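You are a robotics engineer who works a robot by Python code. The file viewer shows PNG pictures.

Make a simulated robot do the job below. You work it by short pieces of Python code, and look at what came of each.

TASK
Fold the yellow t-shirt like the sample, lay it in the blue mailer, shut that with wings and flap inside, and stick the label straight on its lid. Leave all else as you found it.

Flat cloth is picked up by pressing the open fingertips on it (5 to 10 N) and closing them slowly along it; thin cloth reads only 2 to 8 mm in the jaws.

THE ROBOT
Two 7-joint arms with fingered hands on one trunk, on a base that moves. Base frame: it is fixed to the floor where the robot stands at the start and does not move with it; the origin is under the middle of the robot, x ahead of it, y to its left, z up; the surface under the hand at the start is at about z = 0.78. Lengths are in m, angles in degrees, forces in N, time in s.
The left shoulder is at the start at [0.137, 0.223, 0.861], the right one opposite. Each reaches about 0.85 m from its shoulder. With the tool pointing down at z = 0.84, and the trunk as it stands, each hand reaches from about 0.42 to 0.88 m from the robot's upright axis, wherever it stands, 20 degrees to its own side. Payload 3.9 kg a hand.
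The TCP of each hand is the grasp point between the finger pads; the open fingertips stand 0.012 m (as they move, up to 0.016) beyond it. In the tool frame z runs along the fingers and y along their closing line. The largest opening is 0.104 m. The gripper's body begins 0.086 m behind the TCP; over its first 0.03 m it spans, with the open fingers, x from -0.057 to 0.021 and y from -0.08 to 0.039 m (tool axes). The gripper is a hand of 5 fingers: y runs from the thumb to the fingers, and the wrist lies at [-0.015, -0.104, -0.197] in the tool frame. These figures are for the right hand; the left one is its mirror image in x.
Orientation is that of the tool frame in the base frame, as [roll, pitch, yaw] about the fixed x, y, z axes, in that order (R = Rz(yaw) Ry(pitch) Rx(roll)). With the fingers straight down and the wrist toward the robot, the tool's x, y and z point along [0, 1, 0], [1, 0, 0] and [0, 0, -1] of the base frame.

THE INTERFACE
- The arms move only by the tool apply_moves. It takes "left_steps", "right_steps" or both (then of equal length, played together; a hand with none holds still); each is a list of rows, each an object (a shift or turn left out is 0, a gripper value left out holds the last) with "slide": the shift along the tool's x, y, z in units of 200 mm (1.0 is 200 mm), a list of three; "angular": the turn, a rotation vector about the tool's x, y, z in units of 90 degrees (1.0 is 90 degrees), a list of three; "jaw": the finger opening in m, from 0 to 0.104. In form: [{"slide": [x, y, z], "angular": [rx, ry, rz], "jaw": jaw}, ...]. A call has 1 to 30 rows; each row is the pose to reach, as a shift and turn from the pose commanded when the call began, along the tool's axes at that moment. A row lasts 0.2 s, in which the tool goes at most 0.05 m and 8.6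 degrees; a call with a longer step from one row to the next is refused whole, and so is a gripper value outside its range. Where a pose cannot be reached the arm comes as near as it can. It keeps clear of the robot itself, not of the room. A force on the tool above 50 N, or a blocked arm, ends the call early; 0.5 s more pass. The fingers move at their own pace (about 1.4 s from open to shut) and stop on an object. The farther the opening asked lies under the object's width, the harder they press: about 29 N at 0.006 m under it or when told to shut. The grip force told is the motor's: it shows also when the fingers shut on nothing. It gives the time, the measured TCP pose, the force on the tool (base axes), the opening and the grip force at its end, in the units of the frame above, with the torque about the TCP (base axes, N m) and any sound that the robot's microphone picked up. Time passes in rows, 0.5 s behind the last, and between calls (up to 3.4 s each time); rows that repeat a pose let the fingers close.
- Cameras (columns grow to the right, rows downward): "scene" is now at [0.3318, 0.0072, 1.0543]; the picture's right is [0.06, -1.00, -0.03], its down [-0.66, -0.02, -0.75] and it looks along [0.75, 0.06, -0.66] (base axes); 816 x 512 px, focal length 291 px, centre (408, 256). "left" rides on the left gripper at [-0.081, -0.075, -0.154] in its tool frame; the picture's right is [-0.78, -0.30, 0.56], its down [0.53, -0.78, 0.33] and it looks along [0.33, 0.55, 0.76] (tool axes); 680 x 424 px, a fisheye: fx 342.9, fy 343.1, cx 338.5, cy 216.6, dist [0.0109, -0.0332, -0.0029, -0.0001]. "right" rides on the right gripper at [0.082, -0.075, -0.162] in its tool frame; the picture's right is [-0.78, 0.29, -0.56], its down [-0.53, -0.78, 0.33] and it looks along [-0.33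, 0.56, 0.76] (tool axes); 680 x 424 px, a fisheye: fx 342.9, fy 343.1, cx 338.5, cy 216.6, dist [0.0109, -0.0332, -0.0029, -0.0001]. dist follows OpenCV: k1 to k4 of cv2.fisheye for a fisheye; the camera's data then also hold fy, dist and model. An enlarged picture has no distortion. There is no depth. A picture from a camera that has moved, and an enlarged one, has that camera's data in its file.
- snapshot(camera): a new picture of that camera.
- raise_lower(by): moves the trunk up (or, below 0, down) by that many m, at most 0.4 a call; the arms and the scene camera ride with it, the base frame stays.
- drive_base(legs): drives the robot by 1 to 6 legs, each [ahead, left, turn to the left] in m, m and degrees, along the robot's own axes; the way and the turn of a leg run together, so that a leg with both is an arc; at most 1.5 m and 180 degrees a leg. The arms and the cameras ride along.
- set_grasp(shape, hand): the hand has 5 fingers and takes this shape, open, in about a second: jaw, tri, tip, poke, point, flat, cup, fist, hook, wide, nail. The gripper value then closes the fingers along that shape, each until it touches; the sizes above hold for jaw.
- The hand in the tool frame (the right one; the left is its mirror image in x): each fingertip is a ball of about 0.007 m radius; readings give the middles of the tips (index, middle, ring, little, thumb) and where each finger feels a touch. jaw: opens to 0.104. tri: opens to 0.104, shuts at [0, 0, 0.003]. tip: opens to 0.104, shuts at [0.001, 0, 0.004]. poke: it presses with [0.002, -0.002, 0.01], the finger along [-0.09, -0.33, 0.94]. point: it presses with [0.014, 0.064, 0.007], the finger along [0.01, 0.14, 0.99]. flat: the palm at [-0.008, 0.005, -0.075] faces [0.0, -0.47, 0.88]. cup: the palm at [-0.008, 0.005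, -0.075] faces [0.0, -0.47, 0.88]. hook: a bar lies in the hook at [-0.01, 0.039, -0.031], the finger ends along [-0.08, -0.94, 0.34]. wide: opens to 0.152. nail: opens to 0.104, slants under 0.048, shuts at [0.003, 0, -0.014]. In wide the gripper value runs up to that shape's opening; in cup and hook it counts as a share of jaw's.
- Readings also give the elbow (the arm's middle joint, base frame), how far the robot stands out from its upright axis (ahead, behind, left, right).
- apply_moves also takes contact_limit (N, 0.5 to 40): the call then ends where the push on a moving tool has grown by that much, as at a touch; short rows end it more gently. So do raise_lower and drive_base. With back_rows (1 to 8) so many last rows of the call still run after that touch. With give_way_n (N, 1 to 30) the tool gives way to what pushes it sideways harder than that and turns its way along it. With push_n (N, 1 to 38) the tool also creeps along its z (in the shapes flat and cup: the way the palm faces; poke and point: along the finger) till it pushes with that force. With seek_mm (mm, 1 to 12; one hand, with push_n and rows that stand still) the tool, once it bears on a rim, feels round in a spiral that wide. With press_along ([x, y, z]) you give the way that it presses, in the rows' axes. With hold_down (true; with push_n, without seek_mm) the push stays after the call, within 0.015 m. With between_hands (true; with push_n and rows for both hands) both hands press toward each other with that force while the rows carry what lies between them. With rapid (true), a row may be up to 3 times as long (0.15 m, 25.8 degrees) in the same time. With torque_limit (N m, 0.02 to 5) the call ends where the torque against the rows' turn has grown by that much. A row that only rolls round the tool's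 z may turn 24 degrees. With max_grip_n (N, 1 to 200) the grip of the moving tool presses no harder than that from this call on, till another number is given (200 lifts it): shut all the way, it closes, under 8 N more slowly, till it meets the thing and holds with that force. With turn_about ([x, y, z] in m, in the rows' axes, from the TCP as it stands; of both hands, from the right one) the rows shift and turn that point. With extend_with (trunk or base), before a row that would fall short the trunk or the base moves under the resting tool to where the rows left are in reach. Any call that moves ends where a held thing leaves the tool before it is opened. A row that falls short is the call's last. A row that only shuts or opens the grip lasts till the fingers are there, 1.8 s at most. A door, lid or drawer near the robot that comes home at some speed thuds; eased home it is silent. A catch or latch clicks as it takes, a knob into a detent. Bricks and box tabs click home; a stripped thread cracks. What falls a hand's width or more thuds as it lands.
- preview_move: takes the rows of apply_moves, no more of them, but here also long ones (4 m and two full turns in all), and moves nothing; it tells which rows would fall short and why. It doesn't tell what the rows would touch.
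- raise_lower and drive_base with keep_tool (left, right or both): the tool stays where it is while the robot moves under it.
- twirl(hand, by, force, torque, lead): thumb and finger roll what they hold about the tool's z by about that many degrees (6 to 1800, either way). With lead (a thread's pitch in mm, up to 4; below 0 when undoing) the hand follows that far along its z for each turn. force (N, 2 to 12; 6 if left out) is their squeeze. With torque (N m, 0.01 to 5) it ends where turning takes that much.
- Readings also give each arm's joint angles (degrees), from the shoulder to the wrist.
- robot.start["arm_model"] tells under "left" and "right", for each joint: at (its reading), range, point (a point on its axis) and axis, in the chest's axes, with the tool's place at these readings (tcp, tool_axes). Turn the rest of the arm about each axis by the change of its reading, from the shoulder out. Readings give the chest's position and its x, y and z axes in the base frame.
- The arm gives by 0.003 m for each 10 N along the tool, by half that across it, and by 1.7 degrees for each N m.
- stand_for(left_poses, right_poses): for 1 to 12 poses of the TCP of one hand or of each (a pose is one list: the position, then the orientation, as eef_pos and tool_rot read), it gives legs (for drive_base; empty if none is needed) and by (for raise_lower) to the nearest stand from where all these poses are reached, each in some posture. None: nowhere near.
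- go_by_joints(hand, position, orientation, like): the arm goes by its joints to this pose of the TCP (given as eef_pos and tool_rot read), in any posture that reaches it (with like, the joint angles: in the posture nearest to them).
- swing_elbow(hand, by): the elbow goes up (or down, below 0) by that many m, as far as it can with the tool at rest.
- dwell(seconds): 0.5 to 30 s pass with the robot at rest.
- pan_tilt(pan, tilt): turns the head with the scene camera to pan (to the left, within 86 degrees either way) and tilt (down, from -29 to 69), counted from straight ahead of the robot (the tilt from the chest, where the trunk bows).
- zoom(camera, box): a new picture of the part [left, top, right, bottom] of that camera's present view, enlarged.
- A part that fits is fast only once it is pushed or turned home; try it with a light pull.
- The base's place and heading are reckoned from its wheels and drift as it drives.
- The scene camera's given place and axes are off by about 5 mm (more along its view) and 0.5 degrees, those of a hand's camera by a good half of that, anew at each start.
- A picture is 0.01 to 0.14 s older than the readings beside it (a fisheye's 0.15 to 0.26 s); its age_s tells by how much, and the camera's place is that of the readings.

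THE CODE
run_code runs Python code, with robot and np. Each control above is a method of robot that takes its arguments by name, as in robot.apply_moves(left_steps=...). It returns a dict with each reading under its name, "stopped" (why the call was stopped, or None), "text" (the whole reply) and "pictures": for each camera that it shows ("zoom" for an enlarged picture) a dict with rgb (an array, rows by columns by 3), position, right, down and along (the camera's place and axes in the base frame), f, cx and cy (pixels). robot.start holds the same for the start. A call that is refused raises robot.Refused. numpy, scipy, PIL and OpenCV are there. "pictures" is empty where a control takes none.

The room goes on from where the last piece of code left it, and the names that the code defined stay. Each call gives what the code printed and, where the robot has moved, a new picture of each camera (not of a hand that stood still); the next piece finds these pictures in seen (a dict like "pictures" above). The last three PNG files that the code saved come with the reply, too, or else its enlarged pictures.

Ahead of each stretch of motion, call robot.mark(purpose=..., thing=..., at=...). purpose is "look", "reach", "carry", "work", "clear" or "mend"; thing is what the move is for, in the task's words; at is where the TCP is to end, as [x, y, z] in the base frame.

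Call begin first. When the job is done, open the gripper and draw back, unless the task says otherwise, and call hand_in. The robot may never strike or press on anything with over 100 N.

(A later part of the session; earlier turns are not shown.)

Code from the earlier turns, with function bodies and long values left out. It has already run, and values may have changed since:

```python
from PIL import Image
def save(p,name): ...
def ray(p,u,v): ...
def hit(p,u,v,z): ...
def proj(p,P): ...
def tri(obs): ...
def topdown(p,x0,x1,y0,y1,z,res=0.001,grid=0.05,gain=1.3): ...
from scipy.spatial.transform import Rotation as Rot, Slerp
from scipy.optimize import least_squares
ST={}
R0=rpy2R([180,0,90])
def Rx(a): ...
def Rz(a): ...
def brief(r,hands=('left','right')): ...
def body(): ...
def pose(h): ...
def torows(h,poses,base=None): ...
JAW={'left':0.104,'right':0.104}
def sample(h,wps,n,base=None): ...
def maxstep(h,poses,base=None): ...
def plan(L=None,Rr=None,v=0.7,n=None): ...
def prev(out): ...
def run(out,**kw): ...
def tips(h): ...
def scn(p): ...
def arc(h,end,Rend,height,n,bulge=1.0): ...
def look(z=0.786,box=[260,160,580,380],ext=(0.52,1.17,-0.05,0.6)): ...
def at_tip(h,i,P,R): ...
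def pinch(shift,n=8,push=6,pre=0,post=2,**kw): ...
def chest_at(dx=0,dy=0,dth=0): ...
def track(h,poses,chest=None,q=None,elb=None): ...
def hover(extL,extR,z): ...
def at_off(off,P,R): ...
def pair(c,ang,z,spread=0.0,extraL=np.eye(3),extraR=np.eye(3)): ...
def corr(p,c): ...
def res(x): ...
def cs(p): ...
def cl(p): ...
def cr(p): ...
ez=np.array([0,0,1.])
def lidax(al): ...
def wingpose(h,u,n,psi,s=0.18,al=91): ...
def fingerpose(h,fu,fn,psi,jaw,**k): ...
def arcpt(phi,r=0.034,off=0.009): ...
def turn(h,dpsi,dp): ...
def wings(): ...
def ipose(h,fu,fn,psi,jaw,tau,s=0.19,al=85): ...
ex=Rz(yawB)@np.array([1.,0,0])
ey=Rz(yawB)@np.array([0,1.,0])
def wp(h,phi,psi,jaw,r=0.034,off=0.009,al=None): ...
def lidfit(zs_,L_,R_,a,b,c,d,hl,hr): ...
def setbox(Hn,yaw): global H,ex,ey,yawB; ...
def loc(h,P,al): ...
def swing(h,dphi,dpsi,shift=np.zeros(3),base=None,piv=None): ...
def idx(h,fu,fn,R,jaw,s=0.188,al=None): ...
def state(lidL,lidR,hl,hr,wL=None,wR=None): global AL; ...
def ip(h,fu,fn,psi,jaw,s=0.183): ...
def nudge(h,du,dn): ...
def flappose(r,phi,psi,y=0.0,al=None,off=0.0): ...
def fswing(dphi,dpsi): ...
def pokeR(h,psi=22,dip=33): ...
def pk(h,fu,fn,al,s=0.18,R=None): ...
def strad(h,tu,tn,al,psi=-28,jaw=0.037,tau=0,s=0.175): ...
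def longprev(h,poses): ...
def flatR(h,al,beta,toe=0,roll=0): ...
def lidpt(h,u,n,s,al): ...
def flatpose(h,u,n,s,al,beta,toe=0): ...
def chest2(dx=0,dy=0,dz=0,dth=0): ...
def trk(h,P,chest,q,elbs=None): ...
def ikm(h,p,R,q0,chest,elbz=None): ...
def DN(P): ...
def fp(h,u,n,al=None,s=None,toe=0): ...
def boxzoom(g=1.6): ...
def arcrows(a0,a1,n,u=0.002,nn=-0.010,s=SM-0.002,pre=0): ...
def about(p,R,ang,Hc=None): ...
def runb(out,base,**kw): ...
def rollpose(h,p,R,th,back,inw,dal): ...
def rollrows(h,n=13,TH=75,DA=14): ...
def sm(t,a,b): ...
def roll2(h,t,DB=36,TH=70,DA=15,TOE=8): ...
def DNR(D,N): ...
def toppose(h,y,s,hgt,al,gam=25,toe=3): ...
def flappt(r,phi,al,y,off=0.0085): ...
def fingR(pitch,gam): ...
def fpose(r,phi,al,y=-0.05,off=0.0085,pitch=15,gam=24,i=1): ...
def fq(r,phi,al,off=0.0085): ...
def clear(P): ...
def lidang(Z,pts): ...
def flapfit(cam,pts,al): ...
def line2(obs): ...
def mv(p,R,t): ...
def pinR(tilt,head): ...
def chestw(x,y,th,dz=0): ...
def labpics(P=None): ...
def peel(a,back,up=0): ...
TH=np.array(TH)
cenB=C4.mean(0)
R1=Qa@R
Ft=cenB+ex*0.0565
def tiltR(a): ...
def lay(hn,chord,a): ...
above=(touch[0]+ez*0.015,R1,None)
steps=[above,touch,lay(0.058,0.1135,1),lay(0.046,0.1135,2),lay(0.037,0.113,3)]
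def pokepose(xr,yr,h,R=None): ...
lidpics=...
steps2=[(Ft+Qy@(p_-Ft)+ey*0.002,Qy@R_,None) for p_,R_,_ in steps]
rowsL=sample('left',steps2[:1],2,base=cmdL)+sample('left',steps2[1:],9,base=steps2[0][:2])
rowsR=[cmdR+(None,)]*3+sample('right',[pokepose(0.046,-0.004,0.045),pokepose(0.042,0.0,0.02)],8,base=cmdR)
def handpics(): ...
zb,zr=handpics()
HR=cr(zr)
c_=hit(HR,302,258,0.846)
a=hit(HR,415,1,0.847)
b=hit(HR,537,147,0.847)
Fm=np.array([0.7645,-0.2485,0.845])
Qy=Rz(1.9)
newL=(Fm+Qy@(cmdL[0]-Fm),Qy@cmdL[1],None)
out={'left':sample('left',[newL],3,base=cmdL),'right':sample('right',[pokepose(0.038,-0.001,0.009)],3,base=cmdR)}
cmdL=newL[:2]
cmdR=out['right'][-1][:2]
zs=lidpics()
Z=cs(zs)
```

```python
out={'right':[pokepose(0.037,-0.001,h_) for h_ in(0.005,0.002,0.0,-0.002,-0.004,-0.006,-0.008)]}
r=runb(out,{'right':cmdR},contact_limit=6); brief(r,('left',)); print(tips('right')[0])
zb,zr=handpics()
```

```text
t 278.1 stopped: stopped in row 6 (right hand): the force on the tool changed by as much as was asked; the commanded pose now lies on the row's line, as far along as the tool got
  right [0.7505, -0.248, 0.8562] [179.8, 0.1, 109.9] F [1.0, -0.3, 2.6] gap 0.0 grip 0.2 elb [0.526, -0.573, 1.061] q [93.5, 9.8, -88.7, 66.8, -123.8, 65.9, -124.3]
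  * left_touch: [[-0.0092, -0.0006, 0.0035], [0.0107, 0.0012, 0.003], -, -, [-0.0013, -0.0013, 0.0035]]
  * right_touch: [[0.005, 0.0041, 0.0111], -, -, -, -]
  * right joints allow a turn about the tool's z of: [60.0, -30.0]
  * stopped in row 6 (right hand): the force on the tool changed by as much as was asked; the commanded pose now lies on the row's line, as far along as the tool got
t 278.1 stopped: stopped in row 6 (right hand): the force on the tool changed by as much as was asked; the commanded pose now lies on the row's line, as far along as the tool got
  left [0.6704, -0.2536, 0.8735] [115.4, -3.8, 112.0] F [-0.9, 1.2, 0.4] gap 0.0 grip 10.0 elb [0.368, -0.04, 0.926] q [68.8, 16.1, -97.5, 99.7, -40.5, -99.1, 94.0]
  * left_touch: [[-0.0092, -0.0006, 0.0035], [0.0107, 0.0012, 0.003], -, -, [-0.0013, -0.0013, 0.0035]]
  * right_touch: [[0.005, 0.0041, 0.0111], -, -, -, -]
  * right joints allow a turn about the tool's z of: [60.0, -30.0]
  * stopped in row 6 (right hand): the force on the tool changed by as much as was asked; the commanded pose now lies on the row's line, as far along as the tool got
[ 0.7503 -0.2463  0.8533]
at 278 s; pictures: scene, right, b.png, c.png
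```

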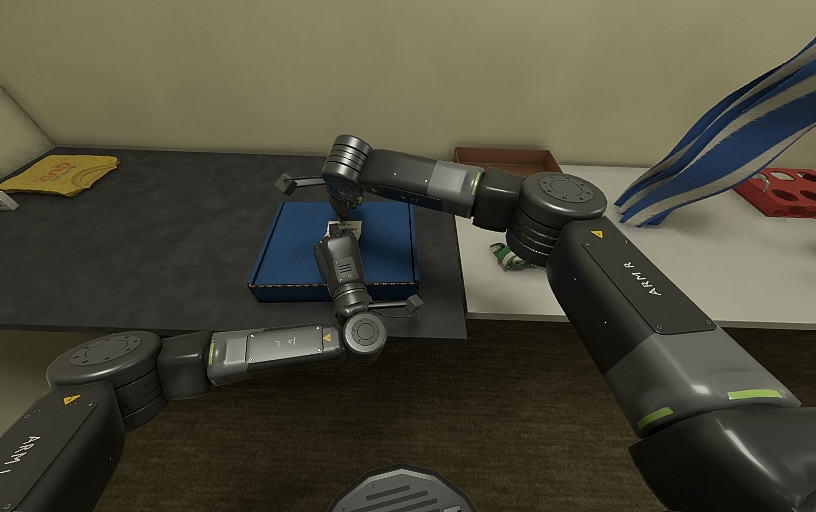

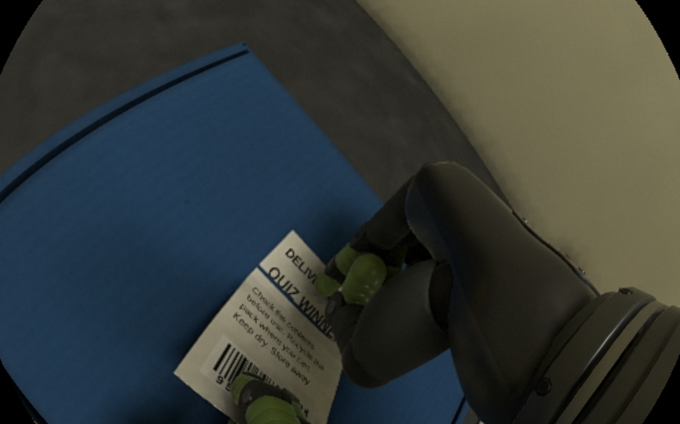

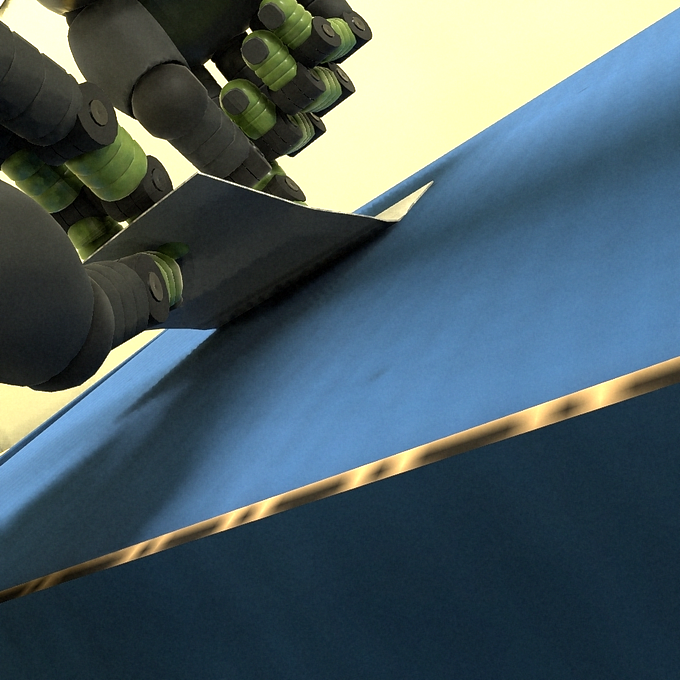

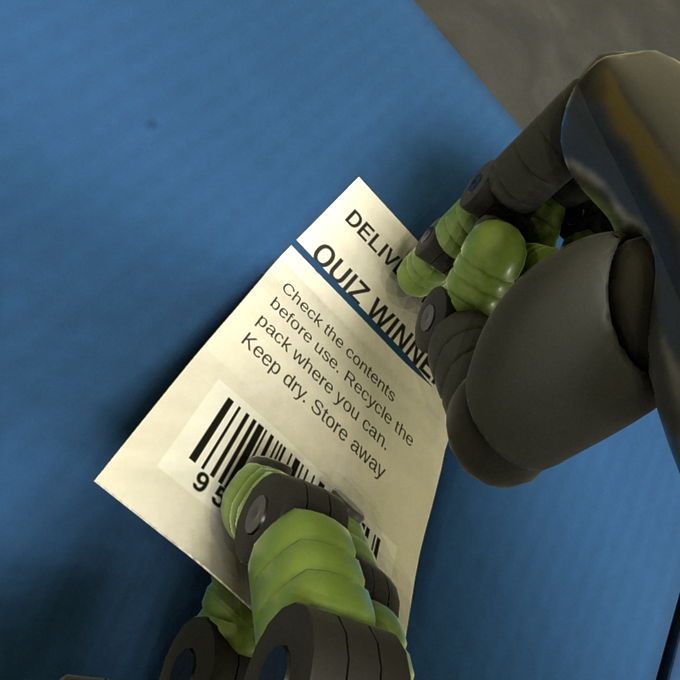

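```python
p,R=cmdL
rows=[(p+ez*0.001,R,0.008),(p+ez*0.003,R,0.018),(p+ez*0.003,R,0.018)]
WL=[(p-ex*0.035+ez*0.003,R,0.018),(p-ex*0.07+ez*0.02,R,0.03),(p-ex*0.11+ey*0.14+ez*0.075,Rz(-20)@Rot.from_rotvec(ey*np.radians(12)).as_matrix()@R,0.06)]
JAW['left']=0.018
rows+=sample('left',WL,11,base=(rows[-1][0],R))
print(maxstep('left',rows)); out={'left':rows}; r=prev(out)
if 'every row is in reach' in r['text']:
    robot.mark(purpose='clear',thing='label',at=[float(x) for x in WL[-1][0]])
    r=runb(out,{'left':cmdL}); brief(r,('right',)); cmdL=WL[-1][:2]
    zs=lidpics()
    Rc=robot.snapshot(camera='right')['pictures']['right']; u,v=proj(cr(Rc),cenB)
    zr=robot.zoom(camera='right', box=[int(max(0,u-150)),int(max(0,v-150)),int(min(680,u+150)),int(min(424,v+150))])['pictures']['zoom']; Image.fromarray(np.asarray(zr['rgb'])).point(lambda v:min(255,int(v*1.3))).save('c.png')
```

```text
0.6881811816068404
preview: every row is in reach
left fingertips at the last pose, as now bent (base frame): [[0.56, -0.126, 0.948], [0.562, -0.109, 0.952], [0.5, -0.099, 0.988], [0.495, -0.087, 0.991], [0.554, -0.117, 0.943]]
t 282.7 stopped: None
  left [0.555, -0.1175, 0.9472] [126.5, -7.6, 91.1] F [0.5, 1.8, -0.7] gap 0.0598 grip 0.1 elb [0.174, 0.145, 1.004] q [64.5, 66.3, -79.3, 140.7, -25.1, -62.9, 85.2]
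  * left_touch: [-, -, -, -, [0.0002, -0.0319, 0.003]]
  * left joints allow a turn about the tool's z of: [60.0, -110.0]
t 282.7 stopped: None
  right [0.7486, -0.2475, 0.8552] [179.9, 0.2, 109.9] F [0.3, -0.1, -0.1] gap 0.0 grip 0.2 elb [0.526, -0.574, 1.06] q [93.4, 10.0, -88.8, 67.2, -123.9, 65.9, -124.1]
  * left_touch: [-, -, -, -, [0.0002, -0.0319, 0.003]]
  * left joints allow a turn about the tool's z of: [60.0, -110.0]
at 283 s; pictures: scene, left, a.png, c.png
```

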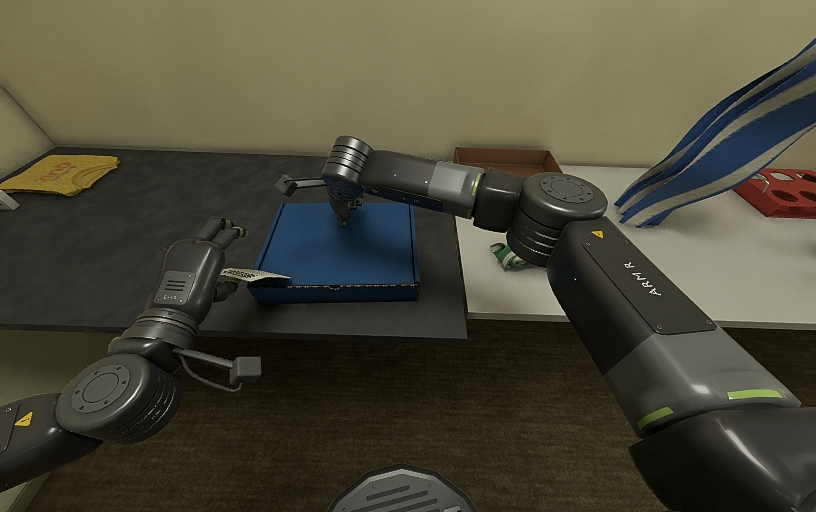

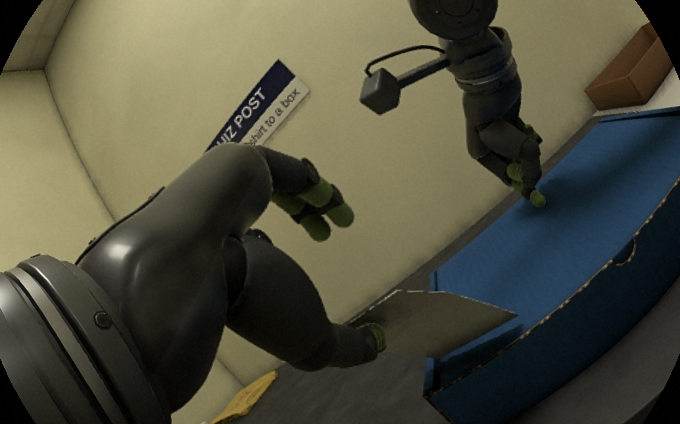

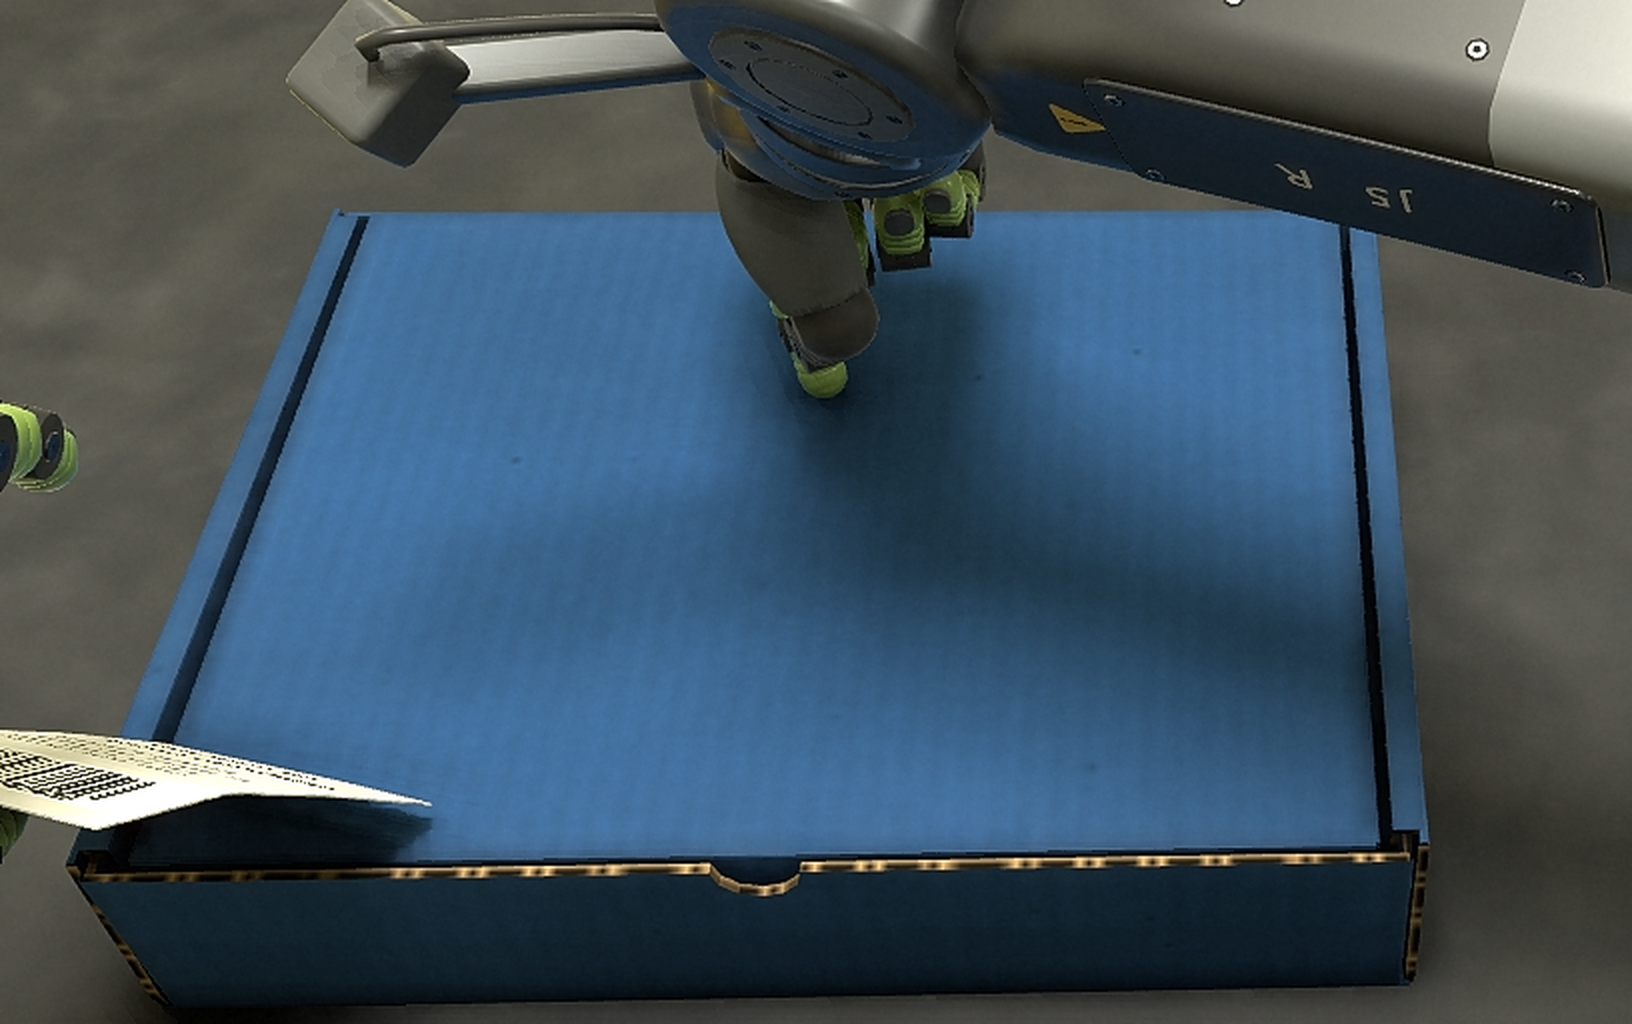

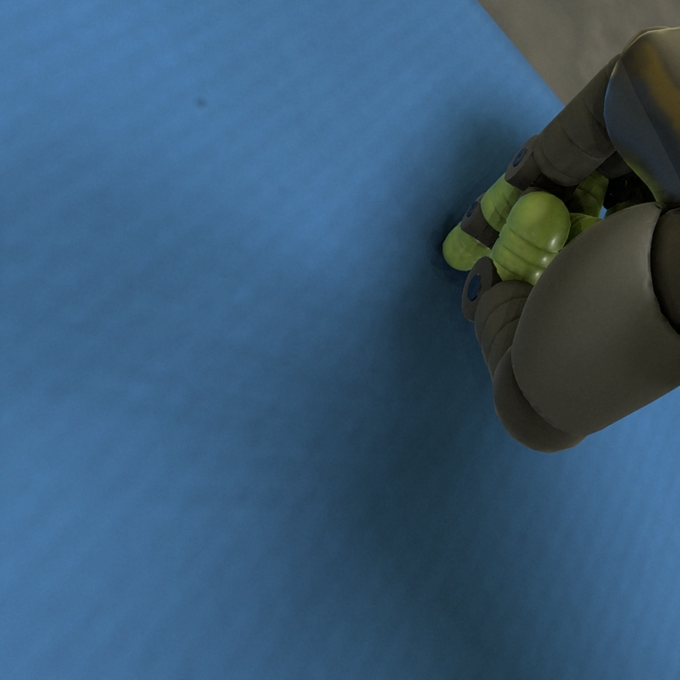

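```python
S=robot.snapshot(camera='scene')['pictures']['scene']
za=robot.zoom(camera='scene', box=[180,225,316,311])['pictures']['zoom']; Image.fromarray(np.asarray(za['rgb'])).point(lambda v:min(255,int(v*1.3))).resize((1632,1024),Image.LANCZOS).save('a.png')
zb=robot.zoom(camera='left', box=[320,210,534,424])['pictures']['zoom']; Image.fromarray(np.asarray(zb['rgb'])).point(lambda v:min(255,int(v*1.6))).save('b.png')
Rc=robot.snapshot(camera='right')['pictures']['right']; save(Rc,'c.png'); print(tips('left'),tips('right')[0])
```

```text
[[ 0.5795 -0.1294  0.9721]
 [ 0.5801 -0.1122  0.9761]
 [ 0.5067 -0.0969  0.9777]
 [ 0.4995 -0.0875  0.9819]
 [ 0.5343 -0.1139  0.9151]] [ 0.7469 -0.2463  0.8527]
at 283 s; pictures: a.png, b.png, c.png
```

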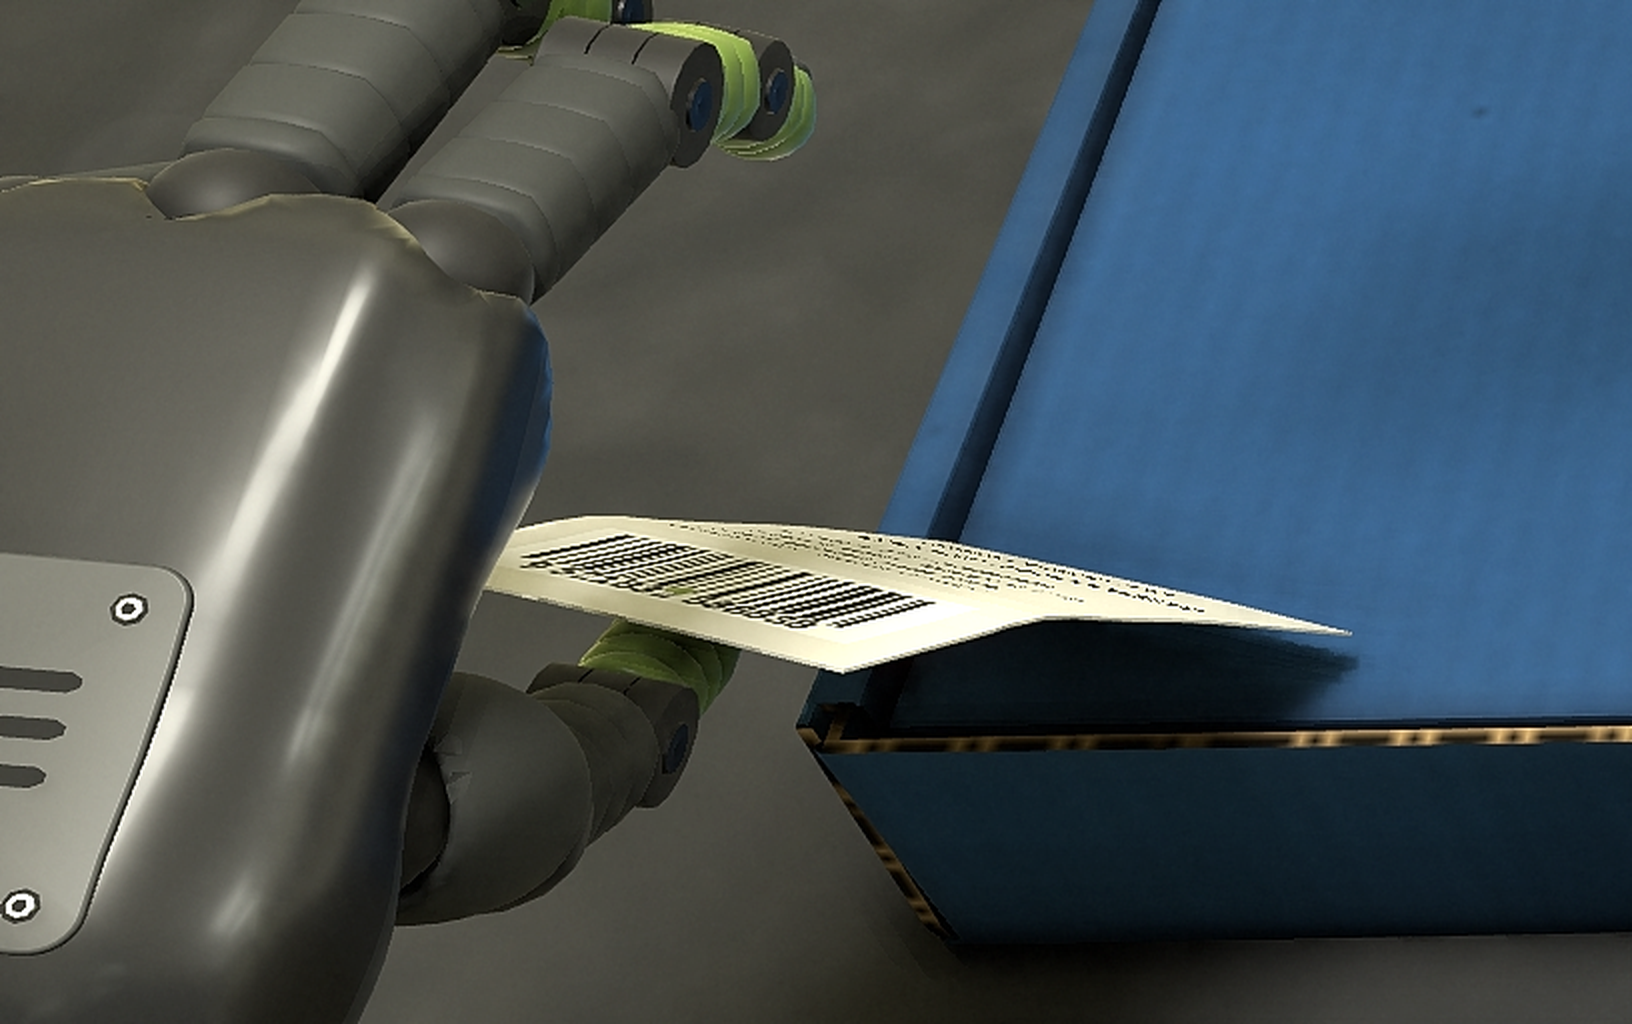

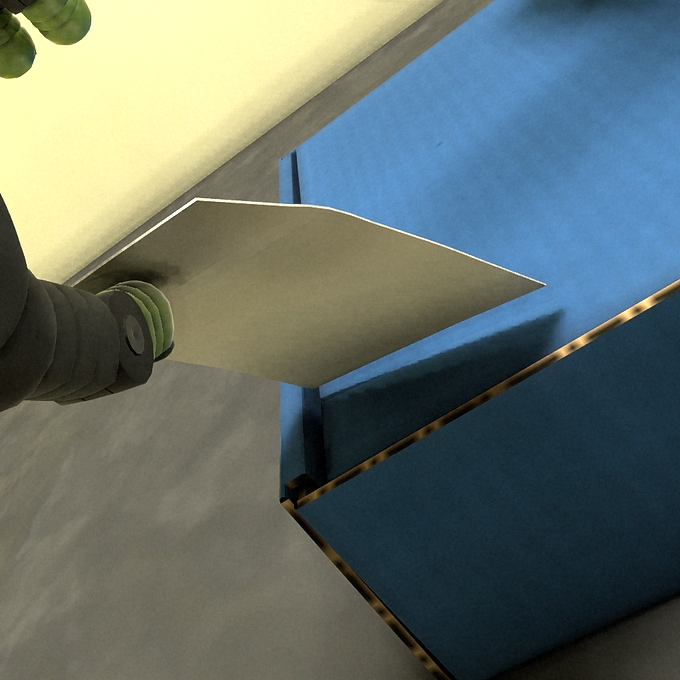

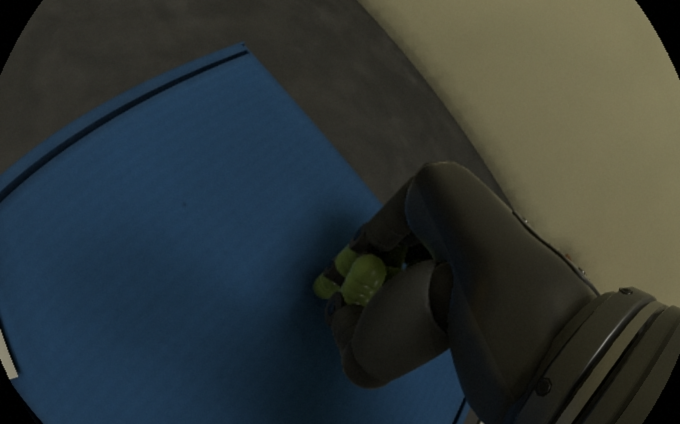

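```python
Za=cs(za); HL=cl(zb); p,R=pose('left')
nr,e1=tri([(Za,843/2,671/2),(HL,197,199)]); kn,e2=tri([(Za,1040/2,619/2),(HL,330,208)]); fr,e3=tri([(Za,1352/2,633/2),(HL,546,285)])
print(nr,e1,kn,e2,fr,e3)
for a,b in((nr,kn),(kn,fr)):
    d=b-a; print('len %.4f yaw %.1f pitch %.1f'%(np.linalg.norm(d),np.degrees(np.arctan2(d[1],d[0])),np.degrees(np.arcsin(d[2]/np.linalg.norm(d)))))
Z=cs(zs); C4=np.array([hit(Z,u/2,v/2,0.8455) for u,v in((66,866),(1429,843),(1376,209),(334,210))]); print(np.round(C4,4),C4.mean(0))
d_=C4[0]-C4[1]+C4[3]-C4[2]; yw=np.degrees(np.arctan2(-d_[0],d_[1])); print(yw)
cenB=C4.mean(0); setbox(np.r_[((C4[2]+C4[3])/2)[:2],0.8455],yw)
Rab=Rz(3.3)@R1
pab=above[0]+np.array([-0.004,-0.003,0.014])
WL=[(p+ez*0.03+np.array([0.0,-0.005,0]),R,0.045),(np.array([0.63,-0.2,0.965]),Rz(-6)@Rab,0.025),(pab,Rab,0.018)]
JAW['left']=0.06
hovR=pokepose(0.058,-0.005,0.06)
out=plan(L=WL,Rr=[hovR],v=0.6); r=prev(out)
if 'every row is in reach' in r['text']:
    robot.mark(purpose='mend',thing='label',at=[float(x) for x in pab])
    r=run(out); cmdL=WL[-1][:2]; cmdR=hovR[:2]
    zb=robot.zoom(camera='left', box=[290,190,540,424])['pictures']['zoom']; Image.fromarray(np.asarray(zb['rgb'])).point(lambda v:min(255,int(v*1.6))).save('b.png')
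    Rc=robot.snapshot(camera='right')['pictures']['right']; u,v=proj(cr(Rc),cenB+ez*0.04+ex*0.02)
    zr=robot.zoom(camera='right', box=[int(u-140),int(max(0,v-140)),int(u+140),int(min(424,v+140))])['pictures']['zoom']; Image.fromarray(np.asarray(zr['rgb'])).point(lambda v:min(255,int(v*1.3))).save('c.png')
```

```text
[ 0.5166 -0.1493  0.9337] [0.0010875414868265238, 0.0010875414868266075] [ 0.5436 -0.1584  0.91  ] [0.0014139658130110898, 0.0014139658130112066] [ 0.5881 -0.1738  0.85  ] [0.0011933615995257671, 0.001193361599525687]
len 0.0370 yaw -18.6 pitch -39.7
len 0.0763 yaw -19.1 pitch -51.9
[[ 0.5718 -0.0886  0.8455]
 [ 0.584  -0.4172  0.8455]
 [ 0.839  -0.4082  0.8455]
 [ 0.8283 -0.0783  0.8455]] [ 0.7058 -0.2481  0.8455]
1.9943304560036743
preview: every row is in reach
left fingertips at the last pose, as now bent (base frame): [[0.707, -0.256, 0.969], [0.7, -0.239, 0.971], [0.628, -0.25, 0.954], [0.617, -0.242, 0.957], [0.675, -0.255, 0.902]]
right fingertips at the last pose, as now bent (base frame): [[0.765, -0.251, 0.911], [0.766, -0.263, 0.961], [0.769, -0.279, 0.969], [0.771, -0.291, 0.975], [0.762, -0.248, 0.955]]
t 286.5 stopped: None
  left [0.6863, -0.2523, 0.9377] [112.6, -3.5, 111.9] F [-0.1, 0.9, 0.0] gap 0.0189 grip 0.0 elb [0.357, -0.041, 0.908] q [64.0, 16.4, -82.3, 102.5, -46.3, -90.8, 81.9]
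  right [0.7668, -0.2528, 0.9138] [179.9, 0.2, 109.9] F [0.0, 0.0, -0.1] gap 0.0 grip 0.0 elb [0.527, -0.569, 1.09] q [98.5, 9.1, -85.8, 62.7, -118.6, 68.8, -130.4]
  * left_touch: [-, -, -, -, [-0.0023, 0.0017, -0.0037]]
  * left joints allow a turn about the tool's z of: [180.0, -100.0]
  * right joints allow a turn about the tool's z of: [60.0, -30.0]
at 288 s; pictures: scene, right, left, b.png, c.png
```

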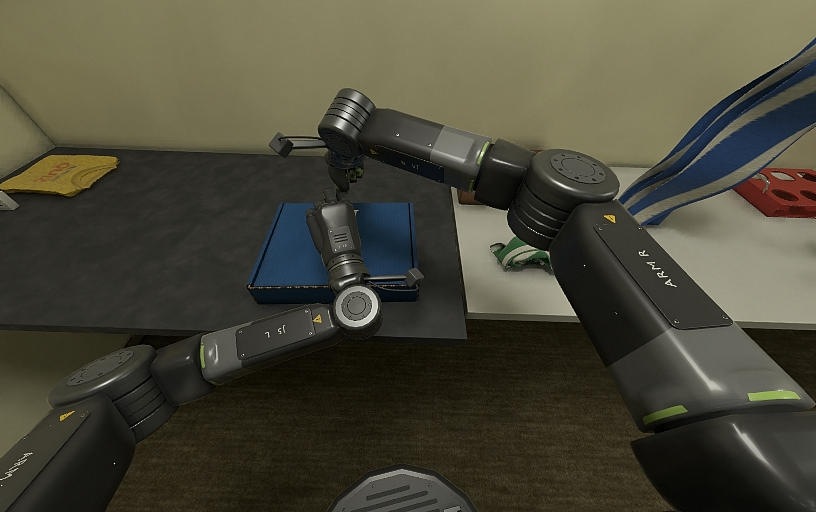

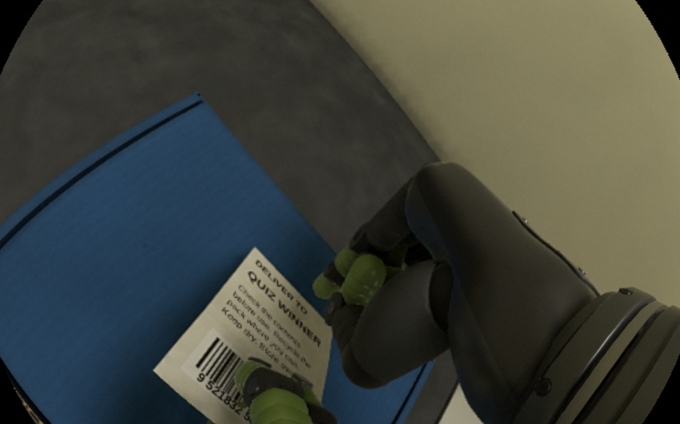

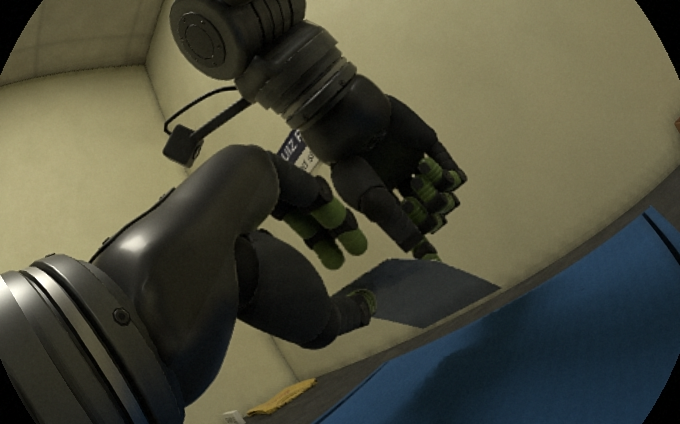

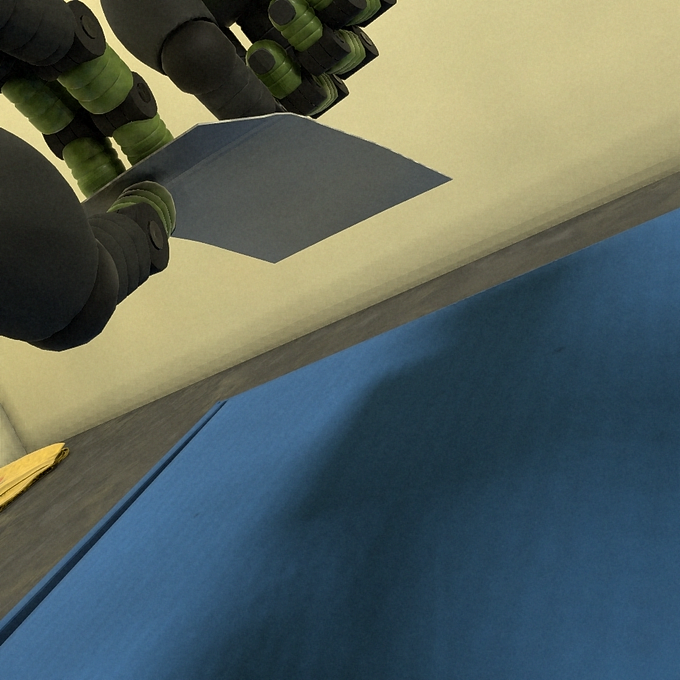

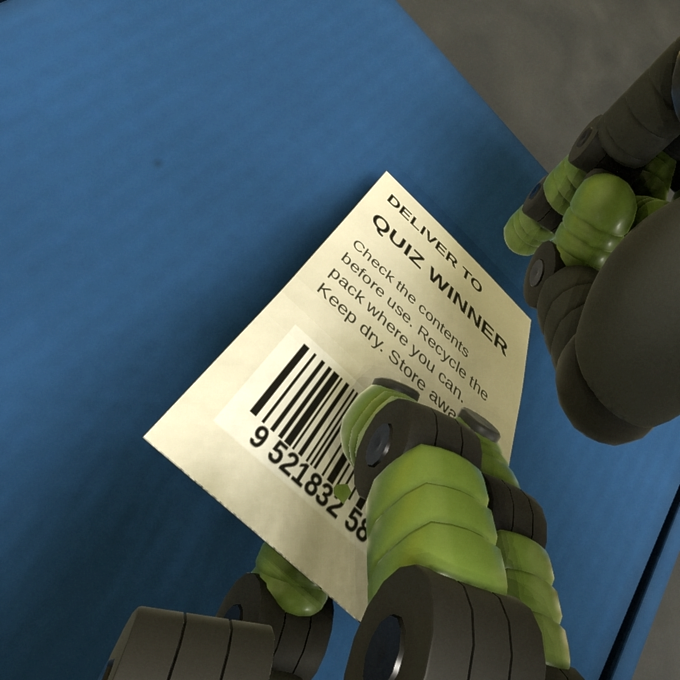

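```python
HL=cl(zb); HR=cr(zr); p,R=pose('left')
fr,e1=tri([(HL,452,179),(HR,531,319)]); fl,e2=tri([(HL,275,262),(HR,386,171)]); print(fr,e1,fl,e2)
w=fl-fr; wn=w/np.linalg.norm(w); print('width',np.linalg.norm(w),'edge yaw',np.degrees(np.arctan2(-w[0],w[1])),'roll',np.degrees(np.arcsin(wn[2])))
def onplane(cam,u,v,P0):
    o,d=ray(cam,u,v); return o+d*((P0-o)@wn)/(d@wn)
nr=onplane(HL,197,125,fr); kn=onplane(HL,283,113,fr); k2=onplane(HL,313,118,fr); nl=onplane(HR,143,438,fl)
print('near right',nr,'near left',nl,'kink',kn,k2,'thumb',tips('left')[4])
for a,b in((nr,kn),(kn,k2),(k2,fr),(nl,fl)):
    d=b-a; print('len %.4f yaw %.1f pitch %.1f'%(np.linalg.norm(d),np.degrees(np.arctan2(d[1],d[0])),np.degrees(np.arcsin(d[2]/np.linalg.norm(d)))))
a=hit(HR,397,2,0.847); b=hit(HR,547,170,0.847); print('hinge',np.degrees(np.arctan2(-(a-b)[0],(a-b)[1])))
```

```text
[ 0.7617 -0.2862  0.8904] [0.008928047487932978, 0.008928047487932772] [ 0.7555 -0.2155  0.8967] [0.00881760341373387, 0.008817603413733655]
width 0.07121691778368205 edge yaw 5.01592849316513 roll 5.11807619363254
near right [ 0.6679 -0.2989  0.9408] near left [ 0.6652 -0.221   0.8699] kink [ 0.705  -0.2952  0.9354] [ 0.7184 -0.2936  0.9309] thumb [ 0.6842 -0.2536  0.9331]
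len 0.0376 yaw 5.8 pitch -8.2
len 0.0142 yaw 6.7 pitch -18.6
len 0.0597 yaw 9.8 pitch -42.7
len 0.0943 yaw 3.5 pitch 16.6
hinge 2.4170819983883374
at 288 s; pictures: none, as the robot has not moved
```

```python
r=robot.snapshot(camera='left'); print(r['text'][:300])
zb=robot.zoom(camera='left', box=[290,190,540,424])['pictures']['zoom']; Image.fromarray(np.asarray(zb['rgb'])).point(lambda v:min(255,int(v*1.6))).save('b.png')
Rc=robot.snapshot(camera='right')['pictures']['right']; u,v=proj(cr(Rc),cenB+ez*0.04+ex*0.02)
zr=robot.zoom(camera='right', box=[int(u-140),int(max(0,v-140)),int(u+140),int(min(424,v+140))])['pictures']['zoom']; Image.fromarray(np.asarray(zr['rgb'])).point(lambda v:min(255,int(v*1.3))).save('c.png')
```

```text
taken
at 288 s; pictures: b.png, c.png
```

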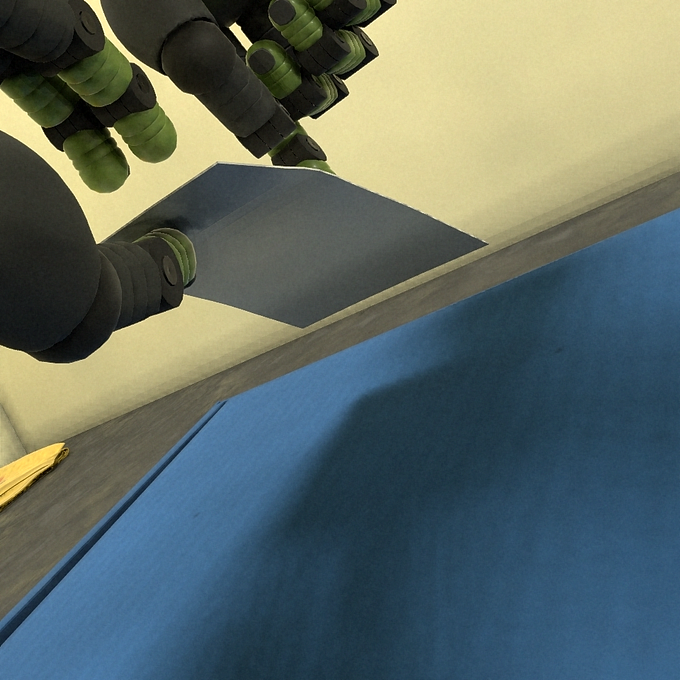

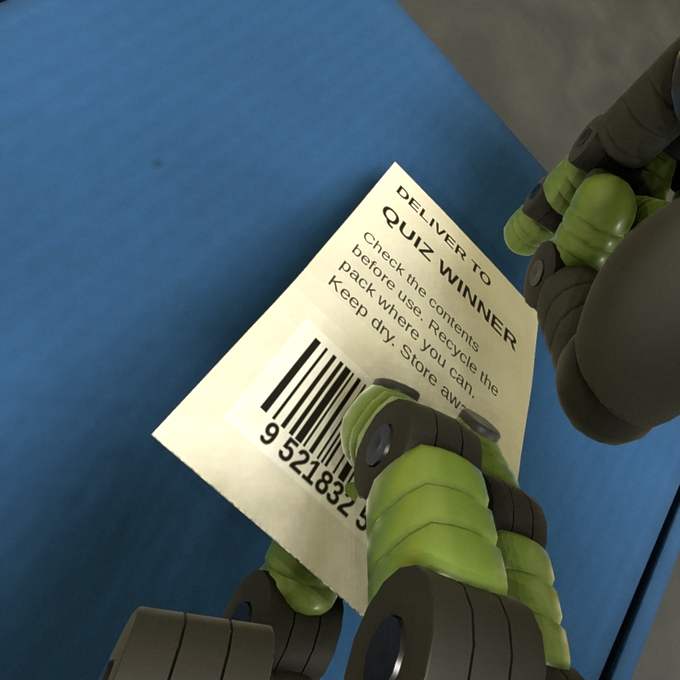

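```python
def labmask(pic):
    a=np.asarray(pic['rgb']).astype(int); return (a[...,0]>120)&(a[...,1]>110)&(a[...,0]>a[...,2])
for i in range(4):
    Rc=robot.snapshot(camera='right')['pictures']['right']; m=labmask(Rc)[200:424,120:345]; ys,xs=np.nonzero(m); k=np.argmin(ys); j=np.argmin(xs)
    print(i,'top',xs[k]+120,ys[k]+200,'left',xs[j]+120,ys[j]+200,Rc.get('age_s'))
HL=cl(zb); HR=cr(zr)
fl,e2=tri([(HL,303,327),(HR,395,162)]); print(fl,e2)
```

```text
0 top 253 249 left 156 367 0.205
1 top 253 249 left 156 367 0.205
2 top 254 249 left 156 367 0.205
3 top 253 249 left 156 367 0.205
[ 0.7652 -0.2107  0.8738] [0.0015110409939263333, 0.001511040993926354]
at 288 s; pictures: none, as the robot has not moved
```

```python
def labmodel(x):
    N_=x[:3]; Rl=Rz(x[3])@Rx(x[4]); w=Rl[:,1]*0.0383
    def dv(a): return Rl@np.array([np.cos(np.radians(a)),0,-np.sin(np.radians(a))])
    K=N_+dv(x[5])*0.0378; F=K+dv(x[6])*0.0762
    return dict(nr=N_-w,nl=N_+w,kr=K-w,kl=K+w,fr=F-w,fl=F+w,N=N_,K=K,F=F,w=Rl[:,1])
def dline(cam,A,B,uv):
    a,b=proj(cam,A),proj(cam,B); t=(b-a)/np.linalg.norm(b-a); return t[0]*(uv[1]-a[1])-t[1]*(uv[0]-a[0])
def res(x):
    m=labmodel(x); e=[]
    for cam,k,uv in((HL,'nr',(218,162)),(HL,'fr',(487,244)),(HL,'fl',(303,327)),(HR,'nl',(152,434)),(HR,'fl',(395,162))): e+=list(proj(cam,m[k])-uv)
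    e+=list(0.4*(proj(HL,m['kr'])-(315,168)))
    e+=[dline(HR,m['fl'],m['fr'],(505,276)),dline(HR,m['nl'],m['nr'],(362,612)),dline(HR,m['kr'],m['fr'],(534,365))]
    return np.array(e)
s=least_squares(res,[0.668,-0.253,0.93,2,0,20,38]); print(np.round(s.x,4),np.round(s.fun,1)); m=labmodel(s.x); print(m['N'],m['K'],m['F'])
a=hit(HR,397,2,0.847); b=hit(HR,547,170,0.847); print('hinge',np.degrees(np.arctan2(-(a-b)[0],(a-b)[1])))
a=hit(HR,395,162,m['fl'][2]); b=hit(HR,505,276,(m['fl'][2]*0.3+m['fr'][2]*0.7)); print('far edge',np.degrees(np.arctan2(-(a-b)[0],(a-b)[1])))
```

```text
[ 0.67   -0.2548  0.9321  3.5776 -0.216  20.9059 36.1801] [-4.5  4.4 -2.4 -0.8 -3.1  5.2  4.7  2.3  2.2  2.2 -0.1  2.4  1.2  1.5
 -2. ]
[ 0.67   -0.2548  0.9321] [ 0.7052 -0.2526  0.9186] [ 0.7666 -0.2489  0.8736]
hinge 2.419565662041457
far edge 3.111370118405705
at 288 s; pictures: none, as the robot has not moved
```

```python
p,R=cmdL; pm,Rm_=pose('left')
offN=Rm_.T@(m['N']-pm); offF=Rm_.T@(m['F']-pm); R1=Rz(-1.0)@Rm_
Ft=cenB+ex*0.0565; Ft[2]=0.8448
def lay(hn,span,a):
    Rr=Rot.from_rotvec(ey*np.radians(a)).as_matrix()@R1; return (Ft-ex*span+ez*hn-Rr@offN,Rr,None)
touch=(Ft+ez*0.0005-R1@offF,R1,None); print((m['F']-m['N']))
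steps=[(touch[0]+ez*0.008,R1,None),touch,lay(0.046,0.1035,2),lay(0.035,0.1072,4),lay(0.0245,0.1088,5)]
for s_ in steps: print(np.round(s_[0],4),np.round((np.vstack([TH+[0,-0.006,0],[0,-0.0235,0.002]])@s_[1].T+s_[0])[:,2]-0.844,4))
IC=np.array(ST['right_fingertips'][0])
def poke2(xr,yr,h,yaw=38,lean=22):
    R=Rot.from_rotvec(ex*np.radians(lean)).as_matrix()@Rz(yaw)@R0
    P=cenB+ex*xr+ey*yr; P[2]=0.845+0.007+h; return (P-R@IC,R,None)
print(poke2(0,0,0)[1][:,2])
for yaw,lean in((38,22),(30,28),(20,30)):
    WR=[poke2(0.046,-0.003,0.02,yaw,lean),poke2(0.044,0,0,yaw,lean),poke2(0.019,0,0,yaw,lean)]
    rl=sample('left',steps,10); rr=sample('right',WR[:1],10); rl+=[rl[-1]]*2; rr+=WR[1:]
    r=robot.preview_move(left_steps=torows('left',rl),right_steps=torows('right',rr)); print(yaw,lean,r['text'].split('\n')[0])
    track('right',[w[:2] for w in WR[1:]])
```

```text
[ 0.0966  0.0058 -0.0585]
[ 0.6819 -0.2481  0.9174] [0.0517 0.0514 0.0534 0.0633 0.0576 0.0509]
[ 0.6819 -0.2481  0.9094] [0.0437 0.0434 0.0454 0.0553 0.0496 0.0429]
[ 0.6753 -0.2475  0.8958] [0.0326 0.032  0.0329 0.0454 0.0392 0.0297]
[ 0.6718 -0.2476  0.8842] [0.0236 0.0225 0.0224 0.0374 0.0307 0.0184]
[ 0.6703 -0.2477  0.8734] [0.0141 0.0128 0.0121 0.0284 0.0215 0.0077]
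[-0.013   0.3744 -0.9272]
38 22 every row is in reach
right [ 0.752 -0.248  0.854] err 0.000 0.0 [  83.   23.  -80.   73. -112.   39. -147.] elb [ 0.52 -0.65  1.01] wr [ 0.68 -0.39  1.01]
right [ 0.727 -0.249  0.854] err 0.000 0.0 [  82.   25.  -80.   80. -118.   40. -139.] elb [ 0.51 -0.66  1.01] wr [ 0.66 -0.39  1.01]
30 28 every row is in reach
right [ 0.752 -0.248  0.854] err 0.000 0.0 [  81.   24.  -79.   76. -120.   37. -132.] elb [ 0.51 -0.66  1.  ] wr [ 0.67 -0.4   1.  ]
right [ 0.727 -0.249  0.854] err 0.000 0.0 [  80.   26.  -78.   83. -126.   39. -125.] elb [ 0.51 -0.67  0.99] wr [ 0.65 -0.4   1.  ]
20 30 every row is in reach
right [ 0.751 -0.249  0.854] err 0.000 0.0 [  80.   24.  -77.   78. -128.   42. -117.] elb [ 0.51 -0.65  1.  ] wr [ 0.66 -0.39  1.  ]
right [ 0.727 -0.25   0.854] err 0.000 0.0 [  79.   26.  -77.   85. -132.   45. -111.] elb [ 0.51 -0.67  0.99] wr [ 0.64 -0.39  1.  ]
at 288 s; pictures: scene
```

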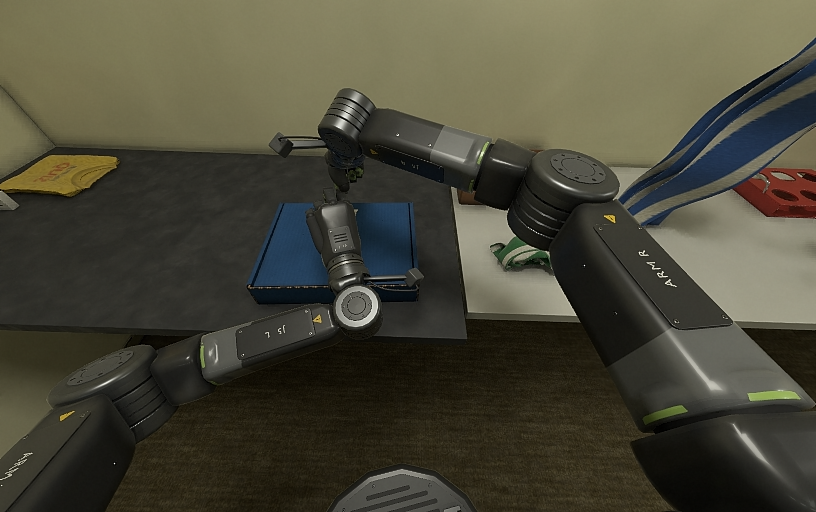

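```python
rl=sample('left',steps[:1],3,base=cmdL)+sample('left',steps[1:],10,base=steps[0][:2])
rr=[cmdR+(None,)]*2+sample('right',[poke2(0.052,-0.006,0.04),poke2(0.044,0,0.012)],11,base=cmdR)
out={'left':rl,'right':rr}
robot.mark(purpose='carry',thing='label',at=[float(x) for x in steps[-1][0]])
r=runb(out,{'left':cmdL,'right':cmdR}); cmdL=rl[-1][:2]; cmdR=rr[-1][:2]
zs=lidpics(); Z=cs(zs); Image.fromarray(topdown(Z,0.62,0.87,-0.44,-0.06,0.846,res=0.0003,grid=0)).save('c.png')
zb=robot.zoom(camera='left', box=[290,170,540,404])['pictures']['zoom']; Image.fromarray(np.asarray(zb['rgb'])).point(lambda v:min(255,int(v*1.6))).save('b.png')
```

```text
t 291.2 stopped: None
  left [0.6699, -0.2482, 0.8734] [117.4, -5.4, 110.4] F [-0.1, 1.1, 0.2] gap 0.0187 grip 0.0 elb [0.335, -0.033, 0.886] q [58.8, 18.5, -84.9, 102.1, -46.8, -89.5, 84.6]
  right [0.7519, -0.2488, 0.8662] [166.9, -17.8, 129.9] F [-0.2, 0.0, -0.1] gap 0.0 grip 0.1 elb [0.518, -0.65, 1.016] q [84.1, 23.1, -78.7, 74.3, -112.3, 40.5, -146.0]
  * left_touch: [-, -, -, -, [-0.0002, -0.0102, 0.0016]]
  * left joints allow a turn about the tool's z of: [210.0, -100.0]
  * right joints allow a turn about the tool's z of: [110.0, -10.0]
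at 291 s; pictures: scene, right, left, a.png, c.png, b.png
```

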